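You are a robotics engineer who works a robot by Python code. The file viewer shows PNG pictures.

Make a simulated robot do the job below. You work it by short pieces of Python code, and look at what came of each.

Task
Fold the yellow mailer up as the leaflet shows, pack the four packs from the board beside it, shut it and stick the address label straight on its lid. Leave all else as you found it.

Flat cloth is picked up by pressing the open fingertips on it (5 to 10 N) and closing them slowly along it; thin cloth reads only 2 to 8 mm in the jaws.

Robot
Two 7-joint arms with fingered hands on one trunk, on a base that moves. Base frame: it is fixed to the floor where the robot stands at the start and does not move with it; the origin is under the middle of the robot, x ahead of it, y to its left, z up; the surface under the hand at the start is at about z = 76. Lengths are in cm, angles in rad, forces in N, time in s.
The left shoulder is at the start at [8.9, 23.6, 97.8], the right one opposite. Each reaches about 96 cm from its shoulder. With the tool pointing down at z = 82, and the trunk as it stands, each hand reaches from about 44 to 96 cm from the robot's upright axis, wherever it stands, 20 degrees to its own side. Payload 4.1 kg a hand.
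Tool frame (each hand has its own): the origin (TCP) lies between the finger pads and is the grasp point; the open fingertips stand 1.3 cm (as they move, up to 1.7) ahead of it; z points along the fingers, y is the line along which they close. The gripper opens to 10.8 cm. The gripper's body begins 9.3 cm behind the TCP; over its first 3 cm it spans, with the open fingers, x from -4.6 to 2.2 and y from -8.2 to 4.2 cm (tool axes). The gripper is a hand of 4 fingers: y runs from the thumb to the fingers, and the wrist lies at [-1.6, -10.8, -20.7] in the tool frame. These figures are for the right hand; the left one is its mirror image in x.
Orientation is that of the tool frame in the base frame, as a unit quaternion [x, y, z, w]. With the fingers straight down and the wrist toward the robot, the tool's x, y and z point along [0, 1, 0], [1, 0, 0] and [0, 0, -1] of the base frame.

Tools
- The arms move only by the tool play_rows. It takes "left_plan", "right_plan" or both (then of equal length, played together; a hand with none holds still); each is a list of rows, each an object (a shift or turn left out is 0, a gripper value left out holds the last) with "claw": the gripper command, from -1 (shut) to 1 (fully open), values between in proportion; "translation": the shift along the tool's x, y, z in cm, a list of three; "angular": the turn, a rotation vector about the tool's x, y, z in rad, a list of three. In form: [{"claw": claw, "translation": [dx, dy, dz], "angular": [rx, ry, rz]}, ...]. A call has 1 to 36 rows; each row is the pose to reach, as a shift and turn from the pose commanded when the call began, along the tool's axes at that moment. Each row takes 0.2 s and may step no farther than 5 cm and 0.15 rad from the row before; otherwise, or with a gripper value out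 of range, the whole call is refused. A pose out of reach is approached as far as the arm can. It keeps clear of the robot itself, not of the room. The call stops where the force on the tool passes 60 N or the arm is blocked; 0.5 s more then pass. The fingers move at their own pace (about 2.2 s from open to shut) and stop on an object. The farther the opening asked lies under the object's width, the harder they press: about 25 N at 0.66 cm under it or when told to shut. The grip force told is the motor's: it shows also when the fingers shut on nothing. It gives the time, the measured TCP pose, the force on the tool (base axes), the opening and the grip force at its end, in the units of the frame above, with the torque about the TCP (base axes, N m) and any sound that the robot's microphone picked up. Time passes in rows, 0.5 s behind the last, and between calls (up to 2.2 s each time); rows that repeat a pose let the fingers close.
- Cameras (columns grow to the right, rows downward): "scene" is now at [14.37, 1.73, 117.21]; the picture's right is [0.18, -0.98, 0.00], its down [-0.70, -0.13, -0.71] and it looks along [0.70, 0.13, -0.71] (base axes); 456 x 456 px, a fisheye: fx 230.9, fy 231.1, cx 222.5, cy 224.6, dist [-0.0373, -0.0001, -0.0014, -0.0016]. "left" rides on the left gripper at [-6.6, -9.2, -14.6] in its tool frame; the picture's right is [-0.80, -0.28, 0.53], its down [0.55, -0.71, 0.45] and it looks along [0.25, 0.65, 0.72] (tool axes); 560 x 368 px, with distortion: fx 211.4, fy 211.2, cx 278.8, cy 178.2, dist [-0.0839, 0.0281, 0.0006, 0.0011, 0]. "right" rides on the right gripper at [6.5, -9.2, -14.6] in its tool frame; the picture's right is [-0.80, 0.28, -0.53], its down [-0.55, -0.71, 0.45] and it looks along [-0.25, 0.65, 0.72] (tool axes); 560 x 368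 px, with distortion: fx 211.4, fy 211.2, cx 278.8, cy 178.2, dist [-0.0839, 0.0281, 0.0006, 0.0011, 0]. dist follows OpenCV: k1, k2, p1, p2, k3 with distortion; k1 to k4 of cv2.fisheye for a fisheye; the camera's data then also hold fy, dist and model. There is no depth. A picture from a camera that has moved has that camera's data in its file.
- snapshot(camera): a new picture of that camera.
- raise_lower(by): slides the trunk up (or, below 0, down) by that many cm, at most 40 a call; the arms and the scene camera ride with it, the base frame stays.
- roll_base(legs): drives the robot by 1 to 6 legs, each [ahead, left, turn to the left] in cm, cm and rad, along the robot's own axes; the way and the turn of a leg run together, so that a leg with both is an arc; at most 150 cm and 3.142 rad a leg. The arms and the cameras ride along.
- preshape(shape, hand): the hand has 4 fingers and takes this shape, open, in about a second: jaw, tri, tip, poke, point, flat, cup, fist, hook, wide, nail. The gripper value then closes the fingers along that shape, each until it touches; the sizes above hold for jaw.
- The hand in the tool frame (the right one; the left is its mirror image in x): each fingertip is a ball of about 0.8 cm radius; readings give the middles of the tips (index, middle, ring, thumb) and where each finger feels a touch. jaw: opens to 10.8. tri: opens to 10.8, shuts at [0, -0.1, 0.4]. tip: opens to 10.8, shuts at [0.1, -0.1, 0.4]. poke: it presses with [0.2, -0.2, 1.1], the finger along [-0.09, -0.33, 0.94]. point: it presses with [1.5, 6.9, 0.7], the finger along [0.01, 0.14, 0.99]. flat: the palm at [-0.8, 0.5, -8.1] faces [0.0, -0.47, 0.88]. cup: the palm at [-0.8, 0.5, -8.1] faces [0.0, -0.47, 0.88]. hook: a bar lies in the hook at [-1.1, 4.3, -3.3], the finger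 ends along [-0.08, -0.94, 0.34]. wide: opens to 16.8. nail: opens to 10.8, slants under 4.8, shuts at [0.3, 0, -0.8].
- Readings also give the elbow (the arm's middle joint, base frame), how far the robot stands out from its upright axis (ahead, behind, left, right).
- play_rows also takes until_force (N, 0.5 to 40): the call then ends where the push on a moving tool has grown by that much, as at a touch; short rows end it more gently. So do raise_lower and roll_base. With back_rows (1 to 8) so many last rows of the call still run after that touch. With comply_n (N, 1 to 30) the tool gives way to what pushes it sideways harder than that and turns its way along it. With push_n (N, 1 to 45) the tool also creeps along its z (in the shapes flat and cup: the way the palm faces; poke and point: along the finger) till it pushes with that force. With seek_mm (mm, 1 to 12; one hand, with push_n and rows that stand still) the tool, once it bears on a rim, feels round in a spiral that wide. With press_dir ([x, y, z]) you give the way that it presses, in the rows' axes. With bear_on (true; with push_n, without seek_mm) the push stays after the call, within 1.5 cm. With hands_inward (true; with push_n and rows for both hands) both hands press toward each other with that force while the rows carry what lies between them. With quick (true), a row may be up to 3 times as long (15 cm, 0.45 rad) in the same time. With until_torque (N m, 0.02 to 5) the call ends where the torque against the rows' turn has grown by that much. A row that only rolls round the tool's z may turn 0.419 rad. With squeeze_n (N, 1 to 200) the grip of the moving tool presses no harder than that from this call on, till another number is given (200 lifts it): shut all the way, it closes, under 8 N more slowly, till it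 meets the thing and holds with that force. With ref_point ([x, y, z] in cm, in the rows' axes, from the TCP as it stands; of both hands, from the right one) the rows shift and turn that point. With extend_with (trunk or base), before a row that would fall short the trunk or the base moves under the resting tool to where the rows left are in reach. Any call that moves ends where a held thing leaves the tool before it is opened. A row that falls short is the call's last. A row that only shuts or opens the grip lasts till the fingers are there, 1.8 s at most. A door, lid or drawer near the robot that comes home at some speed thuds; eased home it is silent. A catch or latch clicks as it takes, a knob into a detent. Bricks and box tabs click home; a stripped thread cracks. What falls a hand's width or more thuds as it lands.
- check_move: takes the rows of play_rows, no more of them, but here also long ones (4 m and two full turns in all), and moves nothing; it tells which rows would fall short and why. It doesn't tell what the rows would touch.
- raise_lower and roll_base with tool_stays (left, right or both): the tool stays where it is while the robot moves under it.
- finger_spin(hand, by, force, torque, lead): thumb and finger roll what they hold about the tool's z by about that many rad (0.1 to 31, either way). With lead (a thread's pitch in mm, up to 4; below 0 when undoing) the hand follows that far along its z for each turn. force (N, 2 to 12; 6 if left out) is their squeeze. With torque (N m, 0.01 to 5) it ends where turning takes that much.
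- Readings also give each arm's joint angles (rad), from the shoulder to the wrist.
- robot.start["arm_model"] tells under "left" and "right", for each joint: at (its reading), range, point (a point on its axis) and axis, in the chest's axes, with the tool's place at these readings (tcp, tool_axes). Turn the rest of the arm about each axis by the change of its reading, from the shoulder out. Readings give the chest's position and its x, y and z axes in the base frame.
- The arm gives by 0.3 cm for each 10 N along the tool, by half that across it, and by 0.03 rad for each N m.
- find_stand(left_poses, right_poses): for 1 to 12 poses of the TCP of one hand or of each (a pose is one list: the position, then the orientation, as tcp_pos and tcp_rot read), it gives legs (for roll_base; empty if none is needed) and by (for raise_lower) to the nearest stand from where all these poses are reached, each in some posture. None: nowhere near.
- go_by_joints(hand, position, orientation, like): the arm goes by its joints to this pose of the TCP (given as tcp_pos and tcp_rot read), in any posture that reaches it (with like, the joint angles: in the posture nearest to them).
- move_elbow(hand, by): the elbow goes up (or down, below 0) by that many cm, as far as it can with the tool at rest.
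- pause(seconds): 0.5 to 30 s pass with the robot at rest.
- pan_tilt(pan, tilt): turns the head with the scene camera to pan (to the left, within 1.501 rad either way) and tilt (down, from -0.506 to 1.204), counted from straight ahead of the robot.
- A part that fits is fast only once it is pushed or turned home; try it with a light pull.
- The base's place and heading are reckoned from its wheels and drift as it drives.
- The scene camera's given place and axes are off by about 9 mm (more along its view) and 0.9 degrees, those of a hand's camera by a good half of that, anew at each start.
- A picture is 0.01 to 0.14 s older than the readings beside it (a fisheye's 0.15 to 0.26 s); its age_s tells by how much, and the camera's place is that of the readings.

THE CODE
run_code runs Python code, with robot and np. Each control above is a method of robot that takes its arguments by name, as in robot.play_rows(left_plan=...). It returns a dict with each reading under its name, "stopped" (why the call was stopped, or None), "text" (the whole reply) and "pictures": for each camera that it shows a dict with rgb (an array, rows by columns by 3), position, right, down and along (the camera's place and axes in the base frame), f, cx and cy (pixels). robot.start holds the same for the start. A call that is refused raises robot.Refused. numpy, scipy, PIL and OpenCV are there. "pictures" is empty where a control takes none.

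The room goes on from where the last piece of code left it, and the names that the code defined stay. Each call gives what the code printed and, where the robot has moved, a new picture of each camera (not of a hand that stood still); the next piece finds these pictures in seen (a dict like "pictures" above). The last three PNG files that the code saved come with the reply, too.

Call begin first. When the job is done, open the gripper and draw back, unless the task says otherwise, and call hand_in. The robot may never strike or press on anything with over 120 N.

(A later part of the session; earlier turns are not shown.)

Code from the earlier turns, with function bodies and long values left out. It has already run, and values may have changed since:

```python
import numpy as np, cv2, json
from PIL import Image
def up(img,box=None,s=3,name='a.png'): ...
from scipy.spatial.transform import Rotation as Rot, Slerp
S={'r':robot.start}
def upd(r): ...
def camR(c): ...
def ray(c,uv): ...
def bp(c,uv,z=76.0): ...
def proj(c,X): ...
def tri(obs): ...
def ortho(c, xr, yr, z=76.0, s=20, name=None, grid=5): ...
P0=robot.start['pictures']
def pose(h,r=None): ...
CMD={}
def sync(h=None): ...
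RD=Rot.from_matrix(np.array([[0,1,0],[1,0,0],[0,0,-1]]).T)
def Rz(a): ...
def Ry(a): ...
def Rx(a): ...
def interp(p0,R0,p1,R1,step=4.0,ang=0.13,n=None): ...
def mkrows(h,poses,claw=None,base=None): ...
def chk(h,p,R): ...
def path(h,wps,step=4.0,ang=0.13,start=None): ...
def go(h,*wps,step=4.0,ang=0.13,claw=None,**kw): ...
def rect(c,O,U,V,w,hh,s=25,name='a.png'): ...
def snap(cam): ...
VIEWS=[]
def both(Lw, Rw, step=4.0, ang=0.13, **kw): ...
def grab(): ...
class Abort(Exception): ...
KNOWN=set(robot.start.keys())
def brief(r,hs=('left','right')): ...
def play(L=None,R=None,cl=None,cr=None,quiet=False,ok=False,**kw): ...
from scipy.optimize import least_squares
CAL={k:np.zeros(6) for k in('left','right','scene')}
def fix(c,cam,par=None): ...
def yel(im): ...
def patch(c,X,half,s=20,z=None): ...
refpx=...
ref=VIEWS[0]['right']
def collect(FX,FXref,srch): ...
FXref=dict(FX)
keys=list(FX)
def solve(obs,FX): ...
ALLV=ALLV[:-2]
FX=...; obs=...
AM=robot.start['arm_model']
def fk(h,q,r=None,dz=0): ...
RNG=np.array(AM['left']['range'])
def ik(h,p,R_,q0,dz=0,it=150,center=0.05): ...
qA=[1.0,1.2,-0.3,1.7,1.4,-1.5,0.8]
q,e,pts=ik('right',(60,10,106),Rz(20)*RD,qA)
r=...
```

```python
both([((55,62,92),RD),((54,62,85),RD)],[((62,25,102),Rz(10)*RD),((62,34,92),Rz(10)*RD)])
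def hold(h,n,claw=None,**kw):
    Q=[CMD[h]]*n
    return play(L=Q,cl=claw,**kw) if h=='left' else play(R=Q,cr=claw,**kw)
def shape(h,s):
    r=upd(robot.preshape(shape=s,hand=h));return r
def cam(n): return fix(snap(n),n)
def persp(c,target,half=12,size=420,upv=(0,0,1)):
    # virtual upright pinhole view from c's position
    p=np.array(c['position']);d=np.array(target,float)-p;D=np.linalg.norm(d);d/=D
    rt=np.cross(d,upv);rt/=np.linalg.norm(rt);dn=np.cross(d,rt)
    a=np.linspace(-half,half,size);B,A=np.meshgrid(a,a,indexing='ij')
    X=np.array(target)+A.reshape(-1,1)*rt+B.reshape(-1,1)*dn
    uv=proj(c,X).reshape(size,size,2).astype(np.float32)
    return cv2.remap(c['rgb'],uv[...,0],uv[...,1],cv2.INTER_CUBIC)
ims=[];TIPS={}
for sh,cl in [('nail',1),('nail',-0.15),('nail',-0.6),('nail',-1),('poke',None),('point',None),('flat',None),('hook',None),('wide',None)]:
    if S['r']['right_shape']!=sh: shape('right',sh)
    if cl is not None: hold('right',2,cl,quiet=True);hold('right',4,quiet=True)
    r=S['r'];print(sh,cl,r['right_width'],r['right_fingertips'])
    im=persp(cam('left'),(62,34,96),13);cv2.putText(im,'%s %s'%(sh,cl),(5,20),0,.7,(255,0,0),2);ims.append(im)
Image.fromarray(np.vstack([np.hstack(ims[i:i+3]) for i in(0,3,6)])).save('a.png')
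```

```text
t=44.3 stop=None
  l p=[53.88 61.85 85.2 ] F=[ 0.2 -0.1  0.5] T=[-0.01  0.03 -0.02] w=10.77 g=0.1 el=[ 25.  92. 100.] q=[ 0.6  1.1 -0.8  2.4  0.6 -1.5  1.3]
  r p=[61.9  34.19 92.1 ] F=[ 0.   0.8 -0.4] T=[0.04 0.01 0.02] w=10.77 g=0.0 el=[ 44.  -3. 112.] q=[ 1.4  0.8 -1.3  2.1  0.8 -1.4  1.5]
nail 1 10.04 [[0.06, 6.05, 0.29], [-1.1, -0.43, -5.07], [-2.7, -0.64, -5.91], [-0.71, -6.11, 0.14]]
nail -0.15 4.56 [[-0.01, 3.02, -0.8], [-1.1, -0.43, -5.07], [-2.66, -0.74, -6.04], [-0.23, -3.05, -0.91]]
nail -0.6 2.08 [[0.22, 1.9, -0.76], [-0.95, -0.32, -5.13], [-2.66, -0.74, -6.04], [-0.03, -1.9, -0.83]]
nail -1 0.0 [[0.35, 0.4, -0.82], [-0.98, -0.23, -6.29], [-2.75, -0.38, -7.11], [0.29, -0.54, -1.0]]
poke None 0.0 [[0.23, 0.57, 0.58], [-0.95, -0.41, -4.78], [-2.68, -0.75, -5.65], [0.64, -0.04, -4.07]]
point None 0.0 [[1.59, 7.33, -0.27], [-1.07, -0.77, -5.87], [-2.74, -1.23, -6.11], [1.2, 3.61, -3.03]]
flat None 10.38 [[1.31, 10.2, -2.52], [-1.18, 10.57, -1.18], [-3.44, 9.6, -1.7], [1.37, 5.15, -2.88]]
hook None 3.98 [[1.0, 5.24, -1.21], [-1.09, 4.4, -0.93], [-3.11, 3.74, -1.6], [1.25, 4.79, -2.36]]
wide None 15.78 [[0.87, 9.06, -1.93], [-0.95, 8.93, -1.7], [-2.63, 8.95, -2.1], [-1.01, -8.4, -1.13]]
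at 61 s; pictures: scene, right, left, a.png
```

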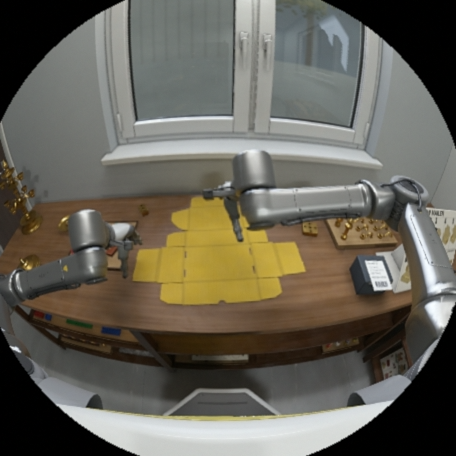

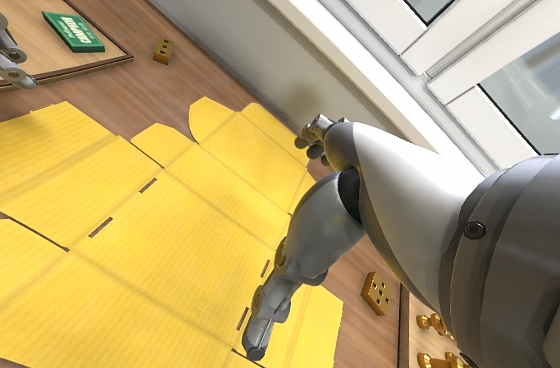

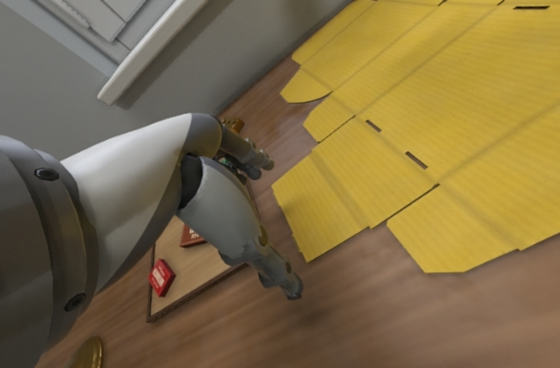

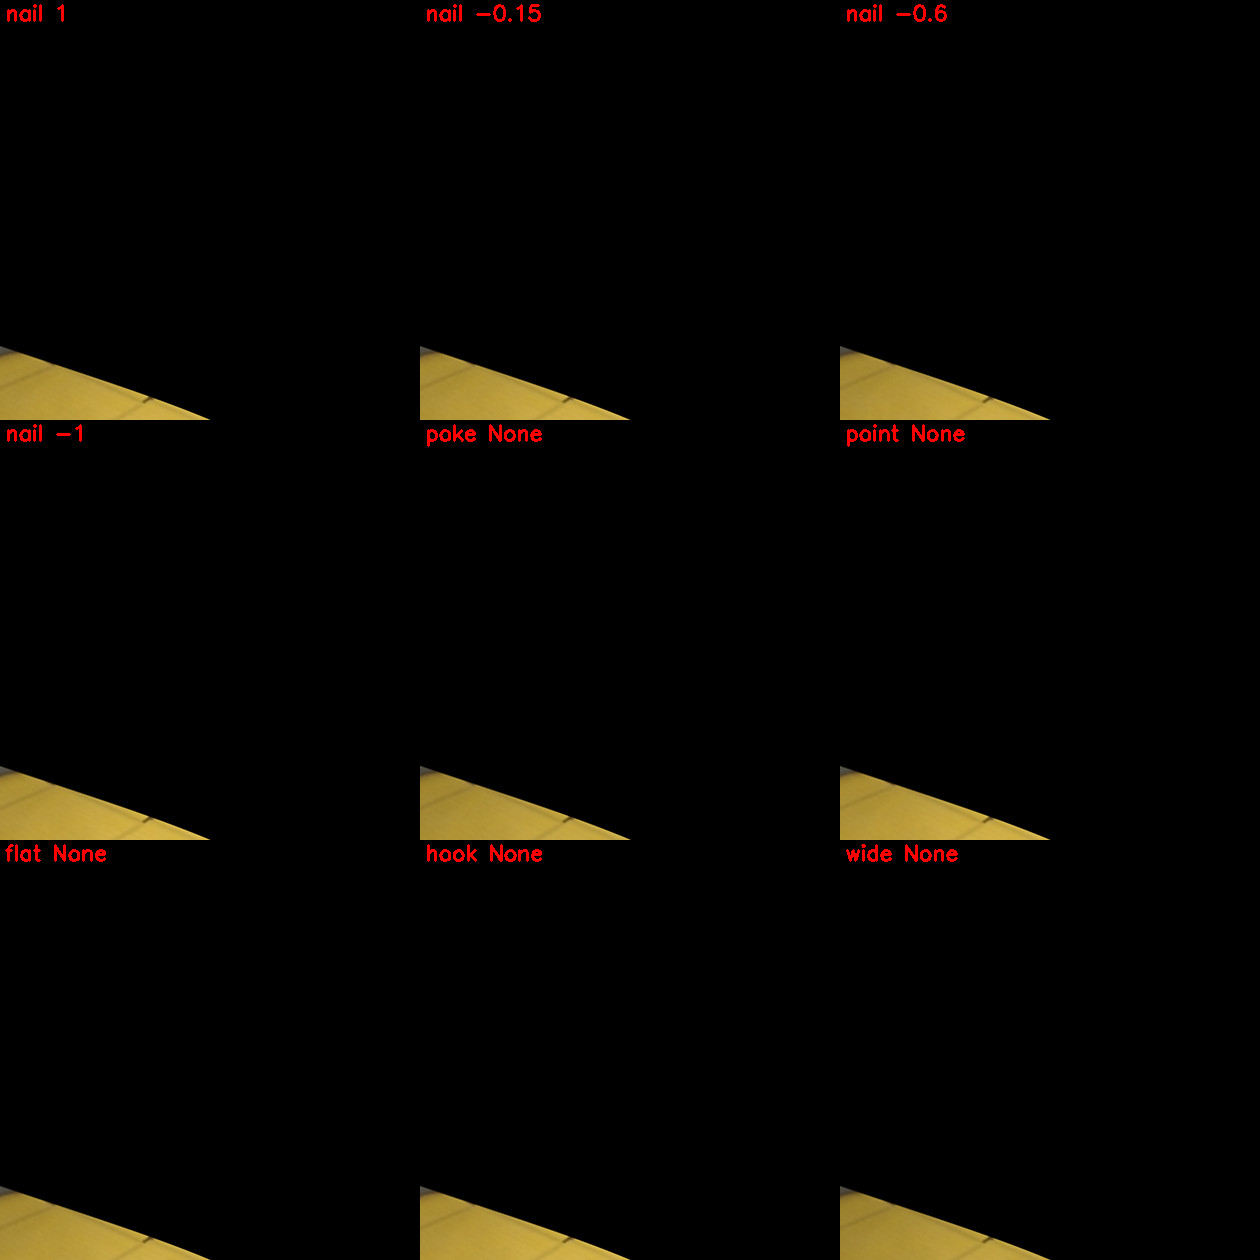

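```python
MOUNT={}
for h in('left','right'):
    Ps=[];Rs=[]
    for v in VIEWS:
        c=fix(v[h],h);p,R_=pose(h,v['r'])
        Ps.append(R_.inv().apply(c['position']-p));Rs.append((R_.inv()*Rot.from_matrix(camR(c))))
    MOUNT[h]=(np.mean(Ps,0),Rot.concatenate(Rs).mean(),{k:c[k] for k in('f','fy','cx','cy','dist','model')})
    print(MOUNT[h][0],np.std(Ps,0))
def predcam(h,p,R_):
    c=dict(MOUNT[h][2]);c['position']=np.array(p)+R_.apply(MOUNT[h][0]);c['right'],c['down'],c['along']=(R_*MOUNT[h][1]).as_matrix().T
    return c
Rl=Rz(-35)*Ry(-25)*RD;pl=(62,56,88)
c=predcam('left',pl,Rl);print(c['position'],proj(c,[(62,32,82),(62,32,96),(54,32,100),(70,32,84)]))
both([(pl,Rl)],[((62,32,82),Rz(10)*RD)])
ims=[]
for sh,cl in [('wide',None),('jaw',-0.4),('nail',-0.15),('nail',-0.6),('nail',-1),('poke',None),('point',None),('flat',None),('hook',None)]:
    if S['r']['right_shape']!=sh: shape('right',sh)
    if cl is not None: hold('right',2,cl,quiet=True);hold('right',4,quiet=True)
    im=persp(cam('left'),(61,32,88),12);cv2.putText(im,'%s %s'%(sh,cl),(5,20),0,.7,(255,0,0),2);ims.append(im)
Image.fromarray(np.vstack([np.hstack(ims[i:i+3]) for i in(0,3,6)])).save('a.png')
```

```text
[ -6.81 -10.11 -14.35] [0.07 0.13 0.04]
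[  6.28  -9.42 -14.9 ] [0.09 0.1  0.09]
[45.62 59.15 96.74] [[ 409.3   104.47]
 [ 362.5     3.53]
 [ 442.62 -151.89]
 [ 356.73  105.58]]
t=63.6 stop=None
  l p=[61.83 55.9  88.13] F=[-0.6 -0.3  0.1] T=[ 0.04  0.   -0.04] w=10.77 g=0.0 el=[24. 92. 99.] q=[ 0.5  1.1 -0.7  2.2  0.5 -0.7  0.7]
  r p=[62.06 31.96 82.06] F=[0.5 1.1 0.3] T=[-0.01  0.    0.02] w=16.80 g=0.0 el=[ 42.  -4. 106.] q=[ 1.2  0.8 -1.4  2.1  0.6 -1.3  1.5]
at 82 s; pictures: scene, right, left, a.png
```

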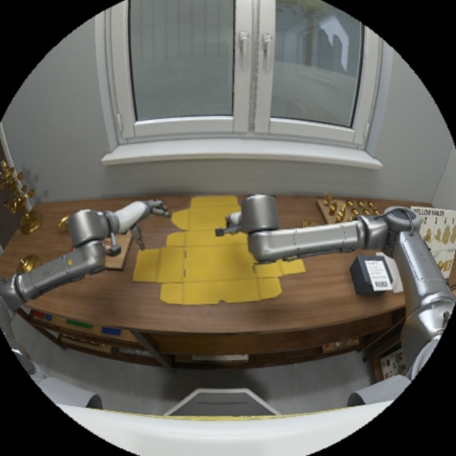

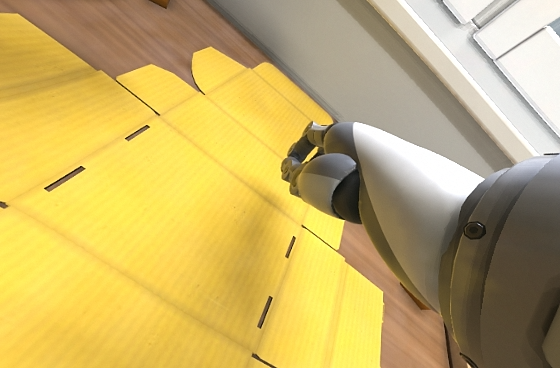

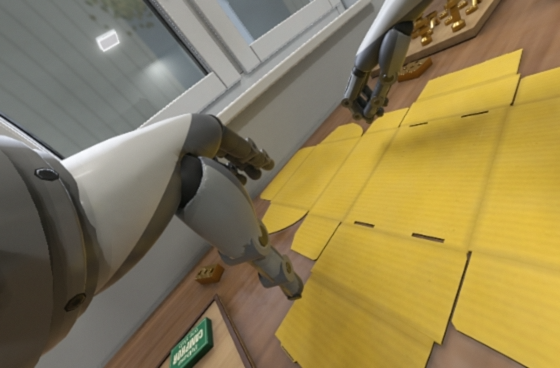

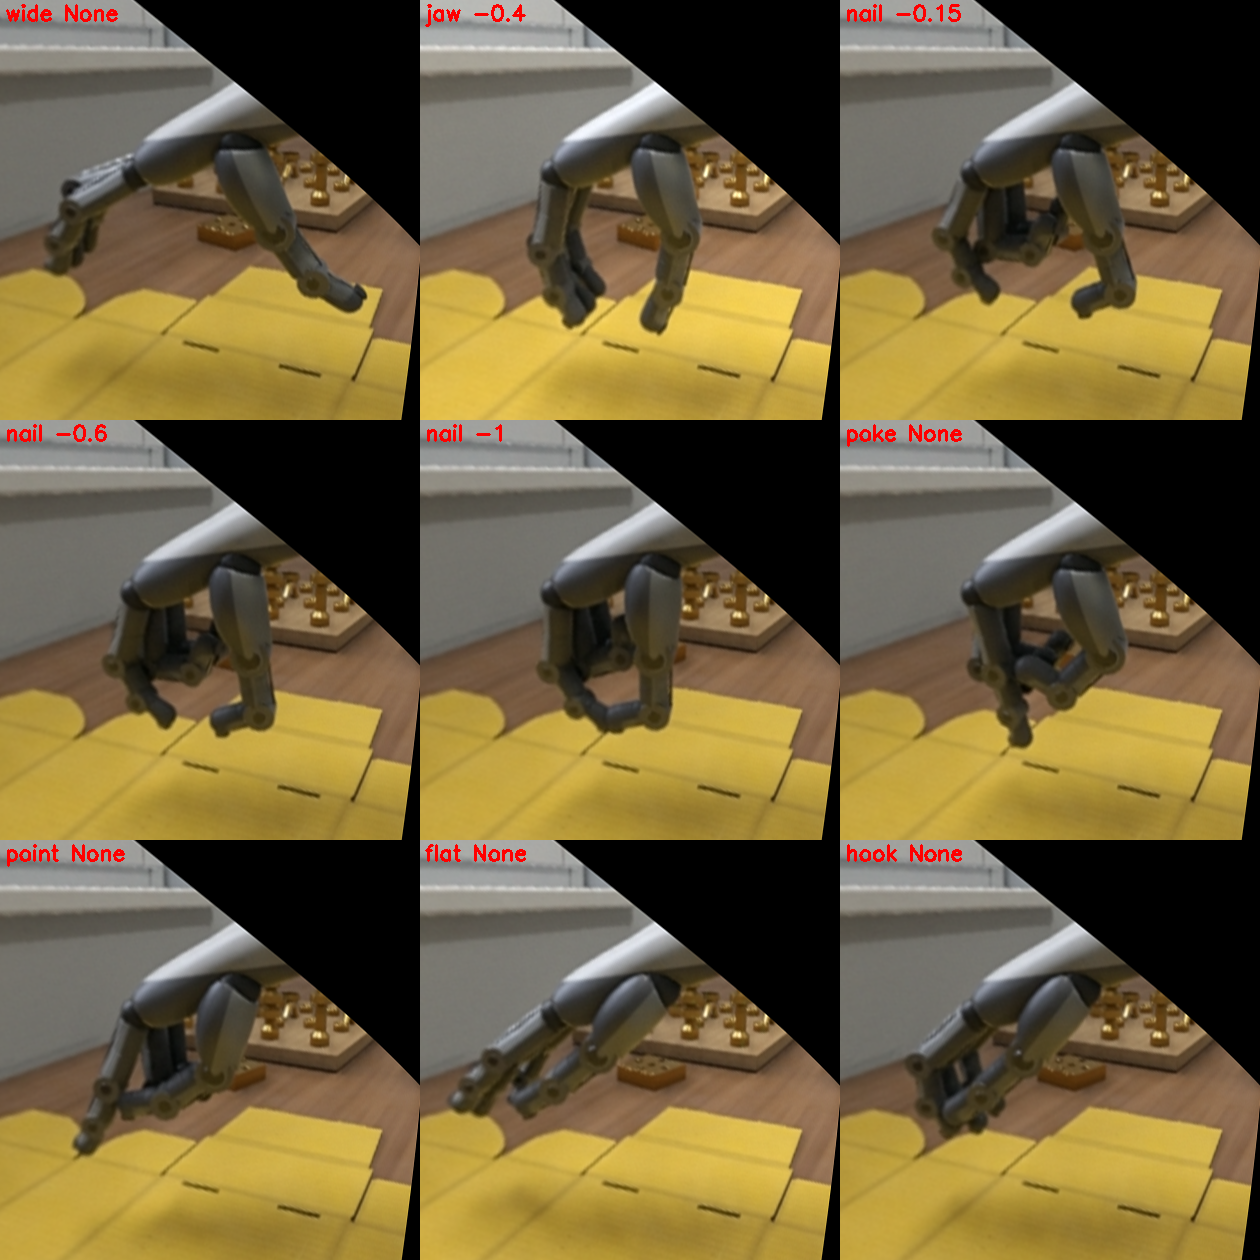

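```python
B={'o':np.array([60.11,37.35,75.63]),'a':3.87}
def W(u,v,w=0): return B['o']+Rz(B['a']).apply([u,v,w])
def Bi(p): return Rz(B['a']).inv().apply(np.array(p)-B['o'])
def orthoB(c,ur,vr,w=0,s=20):
    us=np.arange(ur[1],ur[0],-1/s);vs=np.arange(vr[1],vr[0],-1/s)
    U,Vv=np.meshgrid(us,vs,indexing='ij')
    X=B['o']+Rz(B['a']).apply(np.c_[U.ravel(),Vv.ravel(),np.full(U.size,w)])
    uv=proj(c,X).reshape(*U.shape,2).astype(np.float32)
    return cv2.remap(c['rgb'],uv[...,0],uv[...,1],cv2.INTER_CUBIC),uv
def gridB(im,ur,vr,s,g=5):
    im=np.ascontiguousarray(im);ov=im.copy()
    for x in np.arange(np.ceil(ur[0]/g)*g,ur[1],g):
        r=int(round((ur[1]-x)*s));cv2.line(ov,(0,r),(im.shape[1],r),(0,120,255),1);cv2.putText(im,'%g'%x,(2,r-2),0,.45,(255,255,255),1);cv2.putText(ov,'%g'%x,(2,r-2),0,.45,(255,255,255),1)
    for y in np.arange(np.ceil(vr[0]/g)*g,vr[1],g):
        r=int(round((vr[1]-y)*s));cv2.line(ov,(r,0),(r,im.shape[0]),(0,120,255),1);cv2.putText(im,'%g'%y,(r+2,12),0,.45,(255,255,255),1);cv2.putText(ov,'%g'%y,(r+2,12),0,.45,(255,255,255),1)
    return cv2.addWeighted(ov,.35,im,.65,0)
ur=(-17,38);vr=(-30,30);st=[]
for camn,c in ALLV[:12]:
    c=fix(c,camn);im,uv=orthoB(c,ur,vr,s=22)
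    im=im.astype(np.float32);ok=(uv[...,0]>2)&(uv[...,0]<557)&(uv[...,1]>2)&(uv[...,1]<365)&(im[...,0]-im[...,2]>12)
    hm=(uv[...,0]<305)&(uv[...,1]>105)&(uv[...,0]<305) if camn=='left' else (uv[...,0]>240)&(uv[...,1]>115)
    y=(yel(im)>.9)&ok
    im*=220/np.median(im[...,0][y]);im[~ok]=np.nan;st.append(im)
M=np.nan_to_num(np.nanmedian(np.array(st),0)).clip(0,255).astype(np.uint8)
Image.fromarray(gridB(M,ur,vr,22)).save('a.png')
up(VIEWS[0]['scene']['rgb'],(70,90,200,160),5,'b.png');up(VIEWS[4]['left']['rgb'],(130,0,260,90),5,'c.png')
```

```text
at 82 s; pictures: a.png, b.png, c.png
```

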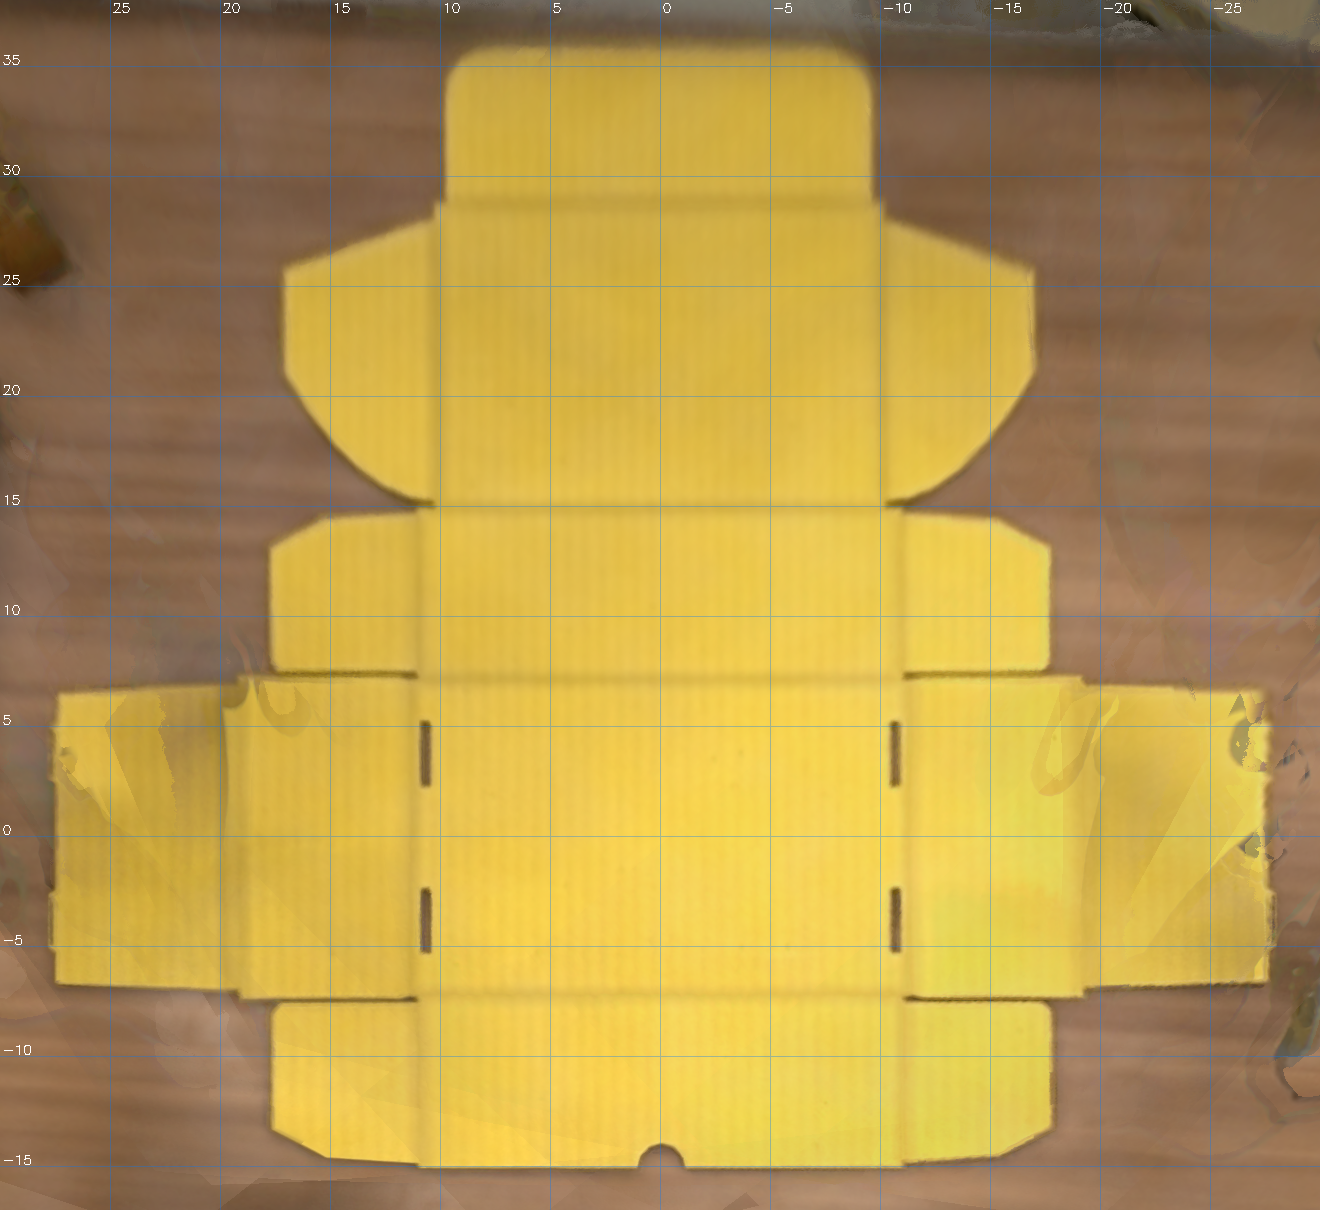

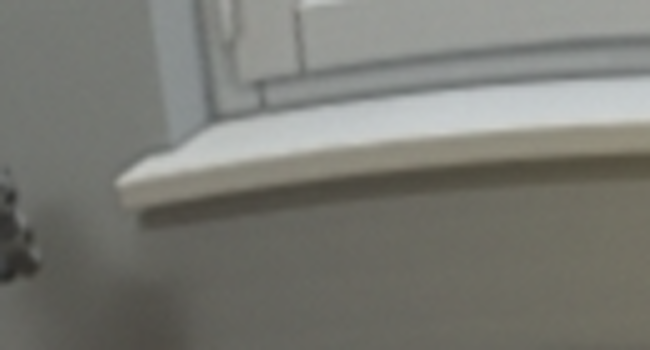

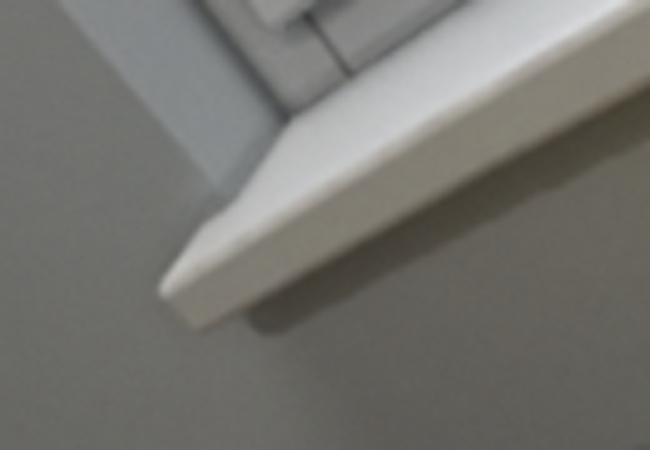

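```python
print('sill',tri([(fix(VIEWS[0]['scene'],'scene'),(70+117/5,90+183/5)),(fix(VIEWS[4]['left'],'left'),(130+160/5,290/5))]))
print('edge',bp(fix(VIEWS[0]['scene'],'scene'),[(222,303)],75.5))
both([((58,58,88),Rz(-20)*RD)],[((50,10,86),Rz(30)*RD)],quiet=True)
shape('right','poke')
def tips(h,r=None):
    r=r or S['r'];p,R_=pose(h,r);return p+R_.apply(np.array(r[h+'_fingertips']))
def down(h,dz,f=3,step=0.25,d=(0,0,-1),**kw):
    p,R_=CMD[h]
    return go(h,(p+np.array(d)*dz,R_),step=step,until_force=f,**kw)
go('right',((47,10,78.5),),quiet=True)
r=down('right',3,2.5,0.15);print(tips('right')[0]);print(r['text'][-600:])
go('right',((47,10,88),),quiet=True)
```

```text
sill (array([93.35, 85.92, 97.03]), [0.10695732394839234, 0.1069573239483587])
edge [[36.82 36.23 75.5 ]]
t=89.9 stop=stopped in row 11 (right hand): the force on the tool changed by as much as was asked; the commanded pose now lies on the row's line, as far along as the tool got
  r p=[46.98  9.95 77.24] F=[ 0.3  0.3 -0.3] T=[0.01 0.   0.03] w=0.00 g=0.0 el=[ 22. -24. 111.] q=[ 0.8  1.5 -1.5  2.4  0.3 -0.7  1.2]
[46.73 10.12 76.93]
 1.454, -1.461, 2.41, 0.298, -0.723, 1.175]
right_elbow: [21.81, -23.7, 110.73]
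right joints allow a turn about the tool's z of: [1.745, -0.524]
trunk travel left (down, up): [-63.0, 31.0]
robot x, y, heading: [-0.18, 36.01, -0.001]
stands out: [66.0, 28.9, 62.4, 67.5]
chest position: [0.55, 35.99, 112.46]
chest axes: [[1.0, -0.001, -0.0032], [0.001, 1.0, 0.0003], [0.0032, -0.0003, 1.0]]
head pan, tilt: [0.002, 0.721]
stops so far: 1
stopped in row 11 (right hand): the force on the tool changed by as much as was asked; the commanded pose now lies on the row's line, as far along as the tool got
at 92 s; pictures: scene, right, left
```

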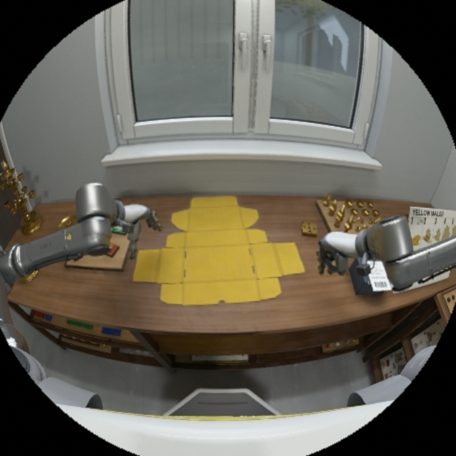

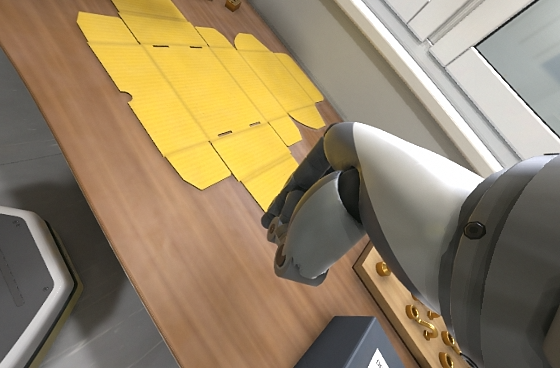

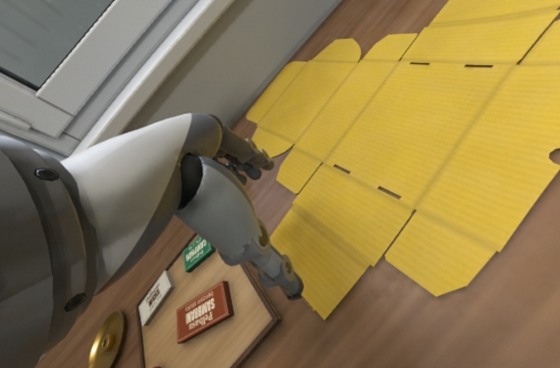

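```python
def goh(h,p,R_=None,n=5,step=1.0,**kw):
    Q=path(h,[(p,R_)],step);Q+= [Q[-1]]*n
    return play(L=Q,**kw) if h=='left' else play(R=Q,**kw)
go('right',((47,10,78),),quiet=True)
for z in np.arange(77.4,76.0,-0.15):
    r=goh('right',(47,10,z),quiet=True)
    print(round(z,2),r['right_tcp_pos'],r['right_force'],tips('right')[0],[ (k,r[k]) for k in r if k not in KNOWN and 'allow' not in k and 'stops' not in k])
    if r['right_force'][2]>6: break
go('right',((47,10,88),),quiet=True)
```

```text
77.4 [47.09, 9.92, 77.45] [0.8, 0.0, 1.1] [46.93 10.14 77.12] [('left_mean force', [0.16, -0.09, -0.28]), ('right_mean force', [0.03, 0.16, 0.12])]
77.25 [47.06, 10.01, 77.16] [0.6, 0.3, 0.6] [46.9  10.23 76.83] [('left_mean force', [0.14, -0.05, -0.15]), ('right_mean force', [0.0, 0.34, -0.2])]
77.1 [47.06, 10.03, 77.11] [-0.9, 0.2, 2.6] [47.   10.13 76.86] [('left_mean force', [0.08, 0.03, 0.24]), ('right_mean force', [-0.03, 0.12, 2.45]), ('right_touch', [[0.5, 0.42, 1.19], None, None, None])]
76.95 [47.07, 10.05, 77.11] [0.1, -3.8, 8.3] [47.01 10.15 76.86] [('left_mean force', [0.01, 0.11, -0.19]), ('right_mean force', [0.54, -2.47, 7.62]), ('right_touch', [[0.46, 0.26, 1.24], None, None, None])]
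at 99 s; pictures: scene
```

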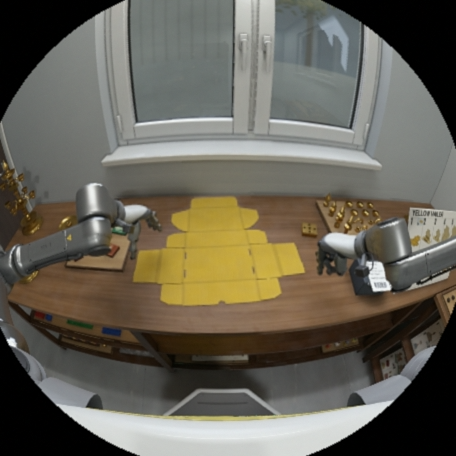

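```python
def brief(r,hs=('left','right')):
    s='t=%.1f %s'%(r['clock'],(r['stopped'] or '')[:95])
    for h in hs:
        s+='\n  %s p=%s F=%s w=%.2f g=%.1f el=%s q=%s'%(h[0],np.array(r[h+'_tcp_pos']),np.array(r.get(h+'_mean force',r[h+'_force'])),r[h+'_width'],r[h+'_grip_force'],np.array(r[h+'_elbow']).round(),np.array(r[h+'_joint angles']).round(1))
        if h+'_touch' in r:
            p,R_=pose(h,r)
            s+='\n    touch(B) '+' '.join('%s%s'%(n,Bi(p+R_.apply(t)).round(1)) for n,t in zip('IMRT',r[h+'_touch']) if t is not None)
    for k in r:
        if k not in KNOWN and 'joints allow' not in k and 'stops so far' not in k and not k.startswith('stopped in') and 'mean force' not in k and not k.endswith('_touch'): s+='\n  %s: %s'%(k,r[k])
    print(s)
Rl=Rz(-40)*RD
go('left',(W(0,1,10),Rl),(W(0,1,2.6),Rl),claw=0.6,quiet=True)
r=down('left',2,3,0.15)
r=hold('left',6,push_n=5);print(tips('left'),r.get('left_touch'))
```

```text
t=104.2 stopped in row 10 (left hand): the force on the tool changed by as much as was asked; the comma
  l p=[59.78 38.14 77.57] F=[0.4 0.4 0.2] w=8.79 g=0.0 el=[38. 77. 95.] q=[ 0.9  0.7 -1.1  2.   0.6 -1.1  0.8]
    touch(B) M[ 4.4 -1.9  0.6]
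t=105.6 
  l p=[59.88 38.06 77.55] F=[ 0.09 -0.08  4.22] w=8.79 g=0.0 el=[37. 77. 94.] q=[ 0.9  0.7 -1.1  2.   0.6 -1.1  0.8]
    touch(B) M[ 4.2 -2.   0.7] T[-4.2  4.9  0.7]
[[63.3  34.19 77.23]
 [64.38 35.58 77.16]
 [65.55 36.85 77.68]
 [56.32 41.79 77.19]] [None, [1.07, 5.05, 1.31], None, [0.29, -5.82, 1.17]]
at 106 s; pictures: scene, left
```

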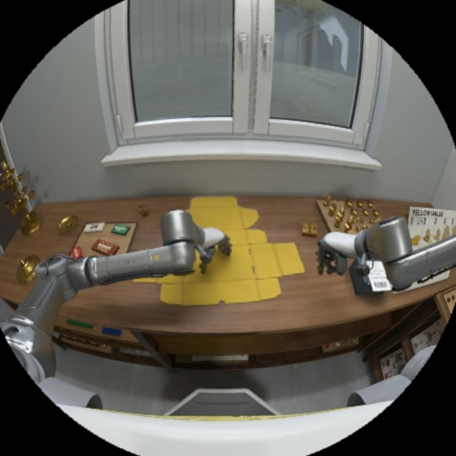

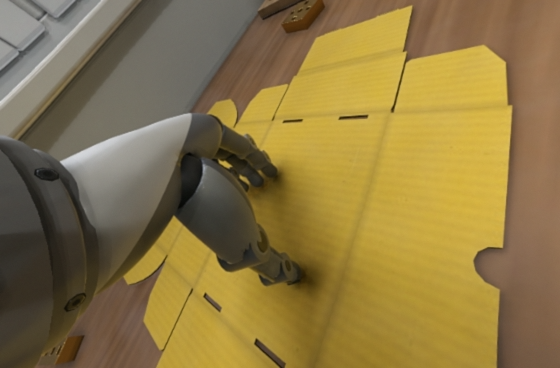

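```python
p,R_=CMD['left']
rel=Bi(p);Bn={'o':np.array([47.5,36.2,75.63]),'a':0.0}
p1=Bn['o']+rel;R1=Rz(-B['a'])*R_
r=go('left',(p1,R1),step=0.6,push_n=6)
def solve2(obs,FX,z0):
    x0=np.r_[CAL['left'],CAL['right'],CAL['scene'],np.concatenate([FX[k][:2] for k in keys])]
    def res(x):
        par={'left':x[:6],'right':x[6:12],'scene':x[12:18]};Xs=np.c_[x[18:].reshape(-1,2),np.full(len(keys),z0)]
        cs=[fix(c,cam_,par[cam_]) for cam_,c in ALLV]
        out=[]
        for i,c in enumerate(cs):
            o=[(keys.index(k),p) for k,j,p in obs if j==i]
            if o: out.append(((proj(c,Xs[[a for a,_ in o]])-np.array([p for _,p in o]))/0.6).ravel())
        pr=np.r_[x[:3]/.4,x[3:6]/.008,x[6:9]/.4,x[9:12]/.008,x[12:15]/.7,x[15:18]/.012]
        return np.r_[np.concatenate(out),pr]
    s=least_squares(res,x0,loss='soft_l1');x=s.x
    print(z0,s.cost,[np.r_[x[i:i+3],np.degrees(x[i+3:i+6])] for i in(0,6,12)],x[18:26])
    return x
for z0 in(75.63,75.9,76.15): xs=solve2(obs,FX,z0)
```

```text
t=110.5 
  l p=[47.33 37.08 77.46] F=[ 2.1 -0.3  5.3] w=8.68 g=0.0 el=[34. 79. 91.] q=[ 0.7  0.7 -1.2  2.3  0.4 -1.3  0.9]
    touch(B) M[-8.5 -2.7  0.7]
75.63 142.33751188496325 [array([ 0.62,  0.55, -0.34, -0.6 ,  0.24,  0.55]), array([ 0.34,  0.07, -0.15,  0.09, -0.17,  0.15]), array([-0.21,  0.23, -0.47, -0.86,  0.18,  0.08])] [63.19 48.26 55.6  47.79 64.58 26.96 57.1  26.36]
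75.9 142.93889059494853 [array([ 0.48,  0.43, -0.54, -0.61,  0.24,  0.54]), array([ 0.48, -0.03, -0.35,  0.09, -0.18,  0.15]), array([-0.2 ,  0.08, -0.64, -0.83,  0.18,  0.08])] [63.18 48.25 55.59 47.79 64.57 26.96 57.09 26.36]
76.15 144.41690858273302 [array([ 0.36,  0.33, -0.73, -0.62,  0.25,  0.53]), array([ 0.6 , -0.14, -0.54,  0.1 , -0.18,  0.14]), array([-0.19, -0.06, -0.79, -0.8 ,  0.17,  0.07])] [63.16 48.25 55.57 47.79 64.55 26.96 57.07 26.36]
at 111 s; pictures: scene, left
```

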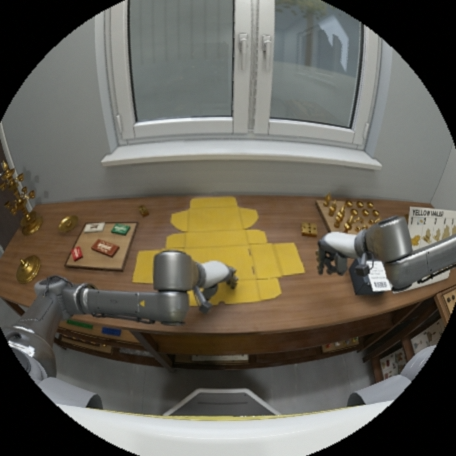

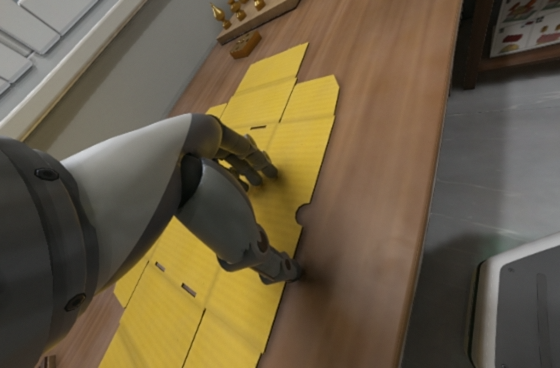

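```python
CAL['left'],CAL['right'],CAL['scene']=xs[:6],xs[6:12],xs[12:18]
B['o']=np.array([60.10,37.34,76.15])
for h in('left','right'):
    Ps=[];Rs=[]
    for v in VIEWS:
        c=fix(v[h],h);p,R_=pose(h,v['r'])
        Ps.append(R_.inv().apply(c['position']-p));Rs.append((R_.inv()*Rot.from_matrix(camR(c))))
    MOUNT[h]=(np.mean(Ps,0),Rot.concatenate(Rs).mean(),{k:c[k] for k in('f','fy','cx','cy','dist','model')})
def RB(yaw=0,pitch=0,roll=0):
    # yaw about vertical (from blank's u axis); pitch>0 lifts the fingers' side (tool z leans toward +tool y); roll>0 leans tool z toward +tool x
    return Rz(B['a']+yaw)*Ry(-pitch)*Rx(roll)*RD
p,R_=CMD['left']
go('left',(p+[0,0,6],),(W(2,7,6),RB(-80)),quiet=True)
shape('left','poke')
go('left',(W(3,7,2),RB(-80)),quiet=True)
r=down('left',1.5,3,0.15,quiet=True)
r=hold('left',6,push_n=6,bear_on=True)
shape('right','nail');hold('right',3,-0.15,quiet=True)
go('right',(W(-19,-5,6),RB(0)),(W(-19,-5,1.0),RB(0)),quiet=True)
r=down('right',1.6,3,0.12)
r=hold('right',6,push_n=3);print(r['right_fingertips'],r.get('right_touch'))
```

```text
t=117.8 
  l p=[62.7  44.48 77.51] F=[-0.11 -1.21  5.11] w=0.00 g=0.0 el=[ 38.  81. 101.] q=[ 1.   0.8 -1.1  1.8  1.4 -0.9 -0.3]
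    touch(B) I[2.6 6.5 0.1]
  left_still pressing with: 6
t=122.3 
  r p=[46.44 12.61 87.26] F=[-1.   0.1  0.1] w=4.53 g=0.1 el=[ 27. -19. 129.] q=[ 1.9  1.4 -2.5  2.5  0.1 -0.6  1.7]
  left_still pressing with: 6
  right hand out of reach, approached as far as the arm can: row 1 (row 1: joint 3, 4 at its end (1 is at the shoulder); short by 1.0 cm and 0.017 rad)
Traceback (most recent call last):
  File "code21", line 20, in <module>
    go('right',(W(-19,-5,6),RB(0)),(W(-19,-5,1.0),RB(0)),quiet=True)
    ~~^^^^^^^^^^^^^^^^^^^^^^^^^^^^^^^^^^^^^^^^^^^^^^^^^^^^^^^^^^^^^^
  File "code5", line 36, in go
    return play(L=Q,cl=claw,**kw) if h=='left' else play(R=Q,cr=claw,**kw)
                                                    ~~~~^^^^^^^^^^^^^^^^^^
  File "code10", line 35, in play
    if bad and not ok: raise Abort('stopped/short')
                       ^^^^^^^^^^^^^^^^^^^^^^^^^^^^
Abort: stopped/short
at 122 s; pictures: scene, right, left
```

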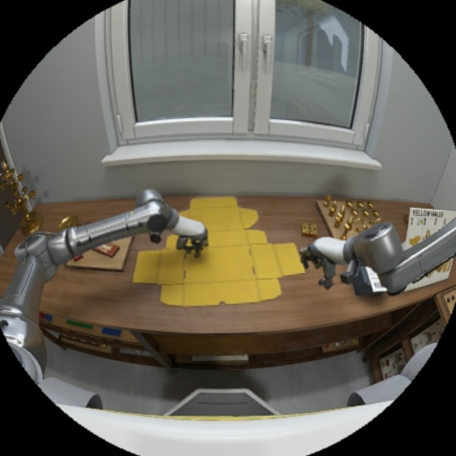

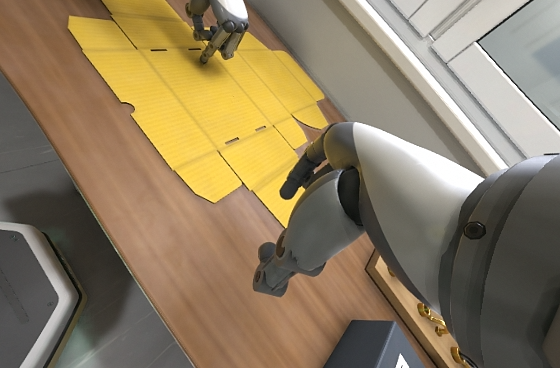

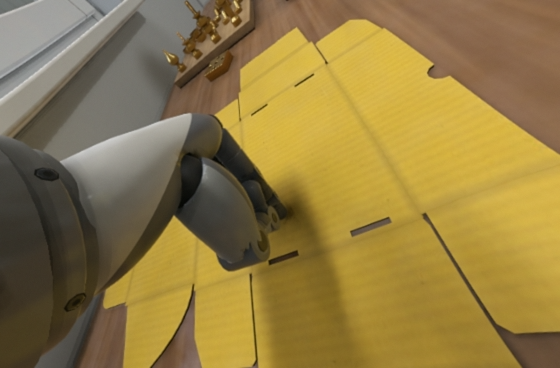

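```python
p,R_=CMD['left'];go('left',(p+[0,0,5],),quiet=True)
r=upd(robot.roll_base(legs=[[-9,0,0]],tool_stays='both'));sync();brief(r);print(r['robot x, y, heading'])
r=upd(robot.move_elbow(hand='right',by=-15));sync();brief(r)
def slotfit(cs,show=True):
    # re-locate the base by its four slots
    pts=[];ref_=[]
    for c in cs:
        for u,v in[(3.78,10.68),(-3.78,10.68),(3.78,-10.68),(-3.78,-10.68)]:
            u0=proj(c,W(u,v))[0]
            if not(10<u0[0]<550 and 10<u0[1]<358): continue
            im,_=orthoB(c,(u-3,u+3),(v-2,v+2),s=20);y=cv2.GaussianBlur(yel(im),(0,0),1)
            T=np.ones((80,30),np.float32);T[10:70,11:19]=0;T=cv2.GaussianBlur(T,(0,0),2)
            m=cv2.matchTemplate(y,T,cv2.TM_CCOEFF_NORMED);_,mx,_,loc=cv2.minMaxLoc(m)
            if mx>0.7:
                du=3-(loc[1]+39.5)/20;dv=2-(loc[0]+14.5)/20
                if show: print((u,v),round(du,2),round(dv,2),round(mx,2))
                pts.append((u+du,v+dv));ref_.append((u,v))
    return np.array(ref_),np.array(pts)
slotfit([cam('left')]);slotfit([cam('right')]);
```

```text
t=126.1 
  l p=[62.72 44.42 82.17] F=[ 0.1 -0.1 -0.1] w=0.00 g=0.1 el=[ 33.  76. 104.] q=[ 1.1  0.7 -1.   1.4  1.6 -1.1 -0.5]
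  r p=[46.35 12.67 87.14] F=[-0.2 -0.4  0.6] w=4.53 g=0.1 el=[ 22. -15. 130.] q=[ 1.9  1.3 -2.5  2.3  0.3 -0.4  1.7]
[-8.85, 36.29, 0.003]
t=128.0 
  l p=[62.81 44.4  82.35] F=[0.4 0.6 0. ] w=0.00 g=0.1 el=[ 34.  76. 104.] q=[ 1.1  0.7 -1.   1.5  1.6 -1.1 -0.5]
  r p=[46.46 12.59 87.09] F=[0.  0.5 0. ] w=4.53 g=0.1 el=[ 18. -22. 115.] q=[ 1.1  1.4 -1.4  2.4  0.8 -0.9  1.1]
(3.78, 10.68) -0.62 0.07 0.7
(-3.78, 10.68) -0.42 -0.02 0.96
(3.78, -10.68) -0.27 0.38 0.73
(3.78, 10.68) -0.83 -0.62 0.84
(-3.78, 10.68) 0.02 0.23 0.71
(3.78, -10.68) -0.58 -0.17 0.81
(-3.78, -10.68) -0.42 -0.23 0.85
at 128 s; pictures: scene, left
```

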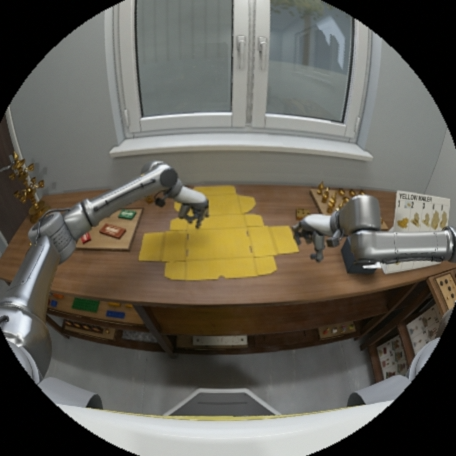

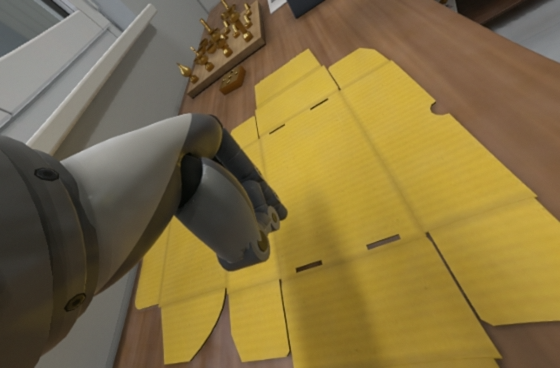

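```python
B['o']=W(-0.45,0.0)
ANG=dict(F=0,K=0,FL=0,FR=0,KL=0,KR=0,SL=0,SR=0,PL=0,PR=0,IL=0,IR=0,L=0,DL=0,DR=0,T=0)
def panels(A=None):
    A=A or ANG;out={}
    def H(pt,ax,deg):
        R_=Rot.from_rotvec(np.array(ax,float)*np.radians(deg));pt=np.array([pt[0],pt[1],0.]);return lambda X:R_.apply(X-pt)+pt
    def P(l): return np.array([(a,b,0.) for a,b in l])
    out['base']=P([(-7.15,-11.2),(-7.15,11.2),(7.15,11.2),(7.15,-11.2)])
    hF=H((-7.15,0),(0,1,0),A['F']);hK=H((7.15,0),(0,-1,0),A['K'])
    out['F']=hF(P([(-7.15,11),(-15.05,11),(-15.05,1.05),(-14,0),(-15.05,-1.05),(-15.05,-11),(-7.15,-11)]))
    out['K']=hK(P([(7.15,11),(14.9,11),(14.9,-11),(7.15,-11)]))
    hL=H((14.9,0),(0,-1,0),A['L'])
    out['L']=hK(hL(P([(14.9,10.2),(28.8,10.2),(28.8,-10.2),(14.9,-10.2)])))
    out['T']=hK(hL(H((28.8,0),(0,-1,0),A['T'])(P([(28.8,9.75),(34.4,9.75),(35.5,9.2),(35.9,8.2),(35.9,-8.2),(35.5,-9.2),(34.4,-9.75),(28.8,-9.75)]))))
    for s,n in((1,'L'),(-1,'R')):
        out['F'+n]=hF(H((0,11*s),(s,0,0),A['F'+n])(P([(-7.6,11*s),(-7.6,17.7*s),(-13.3,17.7*s),(-14.6,15.3*s),(-14.85,11*s)])))
        out['K'+n]=hK(H((0,11*s),(s,0,0),A['K'+n])(P([(7.55,11*s),(7.55,17.7*s),(13.1,17.7*s),(14.4,15.3*s),(14.65,11*s)])))
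        hS=H((0,11.2*s),(s,0,0),A['S'+n]);hP=H((0,19.1*s),(s,0,0),A['P'+n]);hI=H((0,19.65*s),(s,0,0),A['I'+n])
        out['S'+n]=hS(P([(-7.3,11.2*s),(-7.3,19.1*s),(7.3,19.1*s),(7.3,11.2*s)]))
        out['I'+n]=hS(hP(hI(P([(-6.95,19.65*s),(-6.6,27.5*s),(6.6,27.5*s),(6.95,19.65*s)]))))
        out['D'+n]=hK(hL(H((0,10.2*s),(s,0,0),A['D'+n])(P([(15.2,10.2*s),(15.5,11.7*s),(16.5,13.5*s),(18.3,15.3*s),(21,17.05*s),(25.7,17.05*s),(28.1,10.2*s)]))))
    return out
def Wn(X): return B['o']+Rz(B['a']).apply(np.array(X,float))
def overlay(c,A=None,s=2,which=None,col=(255,0,0)):
    im=cv2.resize(c['rgb'],None,fx=s,fy=s,interpolation=cv2.INTER_CUBIC)
    for k,Pn in panels(A).items():
        if which and k not in which: continue
        Q=np.vstack([np.linspace(Pn[i],Pn[(i+1)%len(Pn)],12) for i in range(len(Pn))]);X=Wn(Q)
        d=X-c['position'];ok=(d@c['along'])>0.4*np.linalg.norm(d,axis=1)
        uv=(proj(c,X)+.5)*s-.5
        for i in range(len(uv)-1):
            if ok[i] and ok[i+1]: cv2.line(im,tuple(np.round(uv[i]*4).astype(int)),tuple(np.round(uv[i+1]*4).astype(int)),col,1,cv2.LINE_AA,2)
    return im
def save(im,n='a.png'): Image.fromarray(im).save(n)
def press_left(u,v,R_,f=6):
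    go('left',(W(u,v,2.0),R_),quiet=True)
    down('left',1.5,3,0.15,quiet=True)
    return hold('left',6,push_n=f,bear_on=True,quiet=True)
press_left(3,7,RB(-80))
go('right',(W(-19,-5,6),RB(10)),(W(-19,-5,1.0),RB(10)),quiet=True)
r=down('right',1.6,3,0.12)
r=hold('right',6,push_n=3);print(r['right_fingertips'],r.get('right_touch'))
save(overlay(cam('right')))
```

```text
t=137.3 stopped in row 13 (right hand): the force on the tool changed by as much as was asked; the comm
  r p=[41.12 31.05 76.08] F=[ 0.6 -0.7 -0.1] w=4.54 g=0.0 el=[30. -7. 99.] q=[ 1.   0.8 -1.5  2.3  0.3 -1.4  1.6]
  left_still pressing with: 6
t=139.0 
  r p=[41.08 31.11 76.16] F=[-0.37 -0.06  2.83] w=4.55 g=0.1 el=[30. -7. 99.] q=[ 1.   0.8 -1.5  2.3  0.3 -1.4  1.6]
    touch(B) I[-16.3  -4.1  -0. ]
  left_still pressing with: 6
[[-0.01, 2.95, -0.76], [-0.92, -0.35, -4.93], [-2.72, -0.75, -5.96], [-0.16, -3.16, -0.84]] [[0.35, 2.79, 0.05], None, None, None]
at 139 s; pictures: scene, right, left, a.png
```

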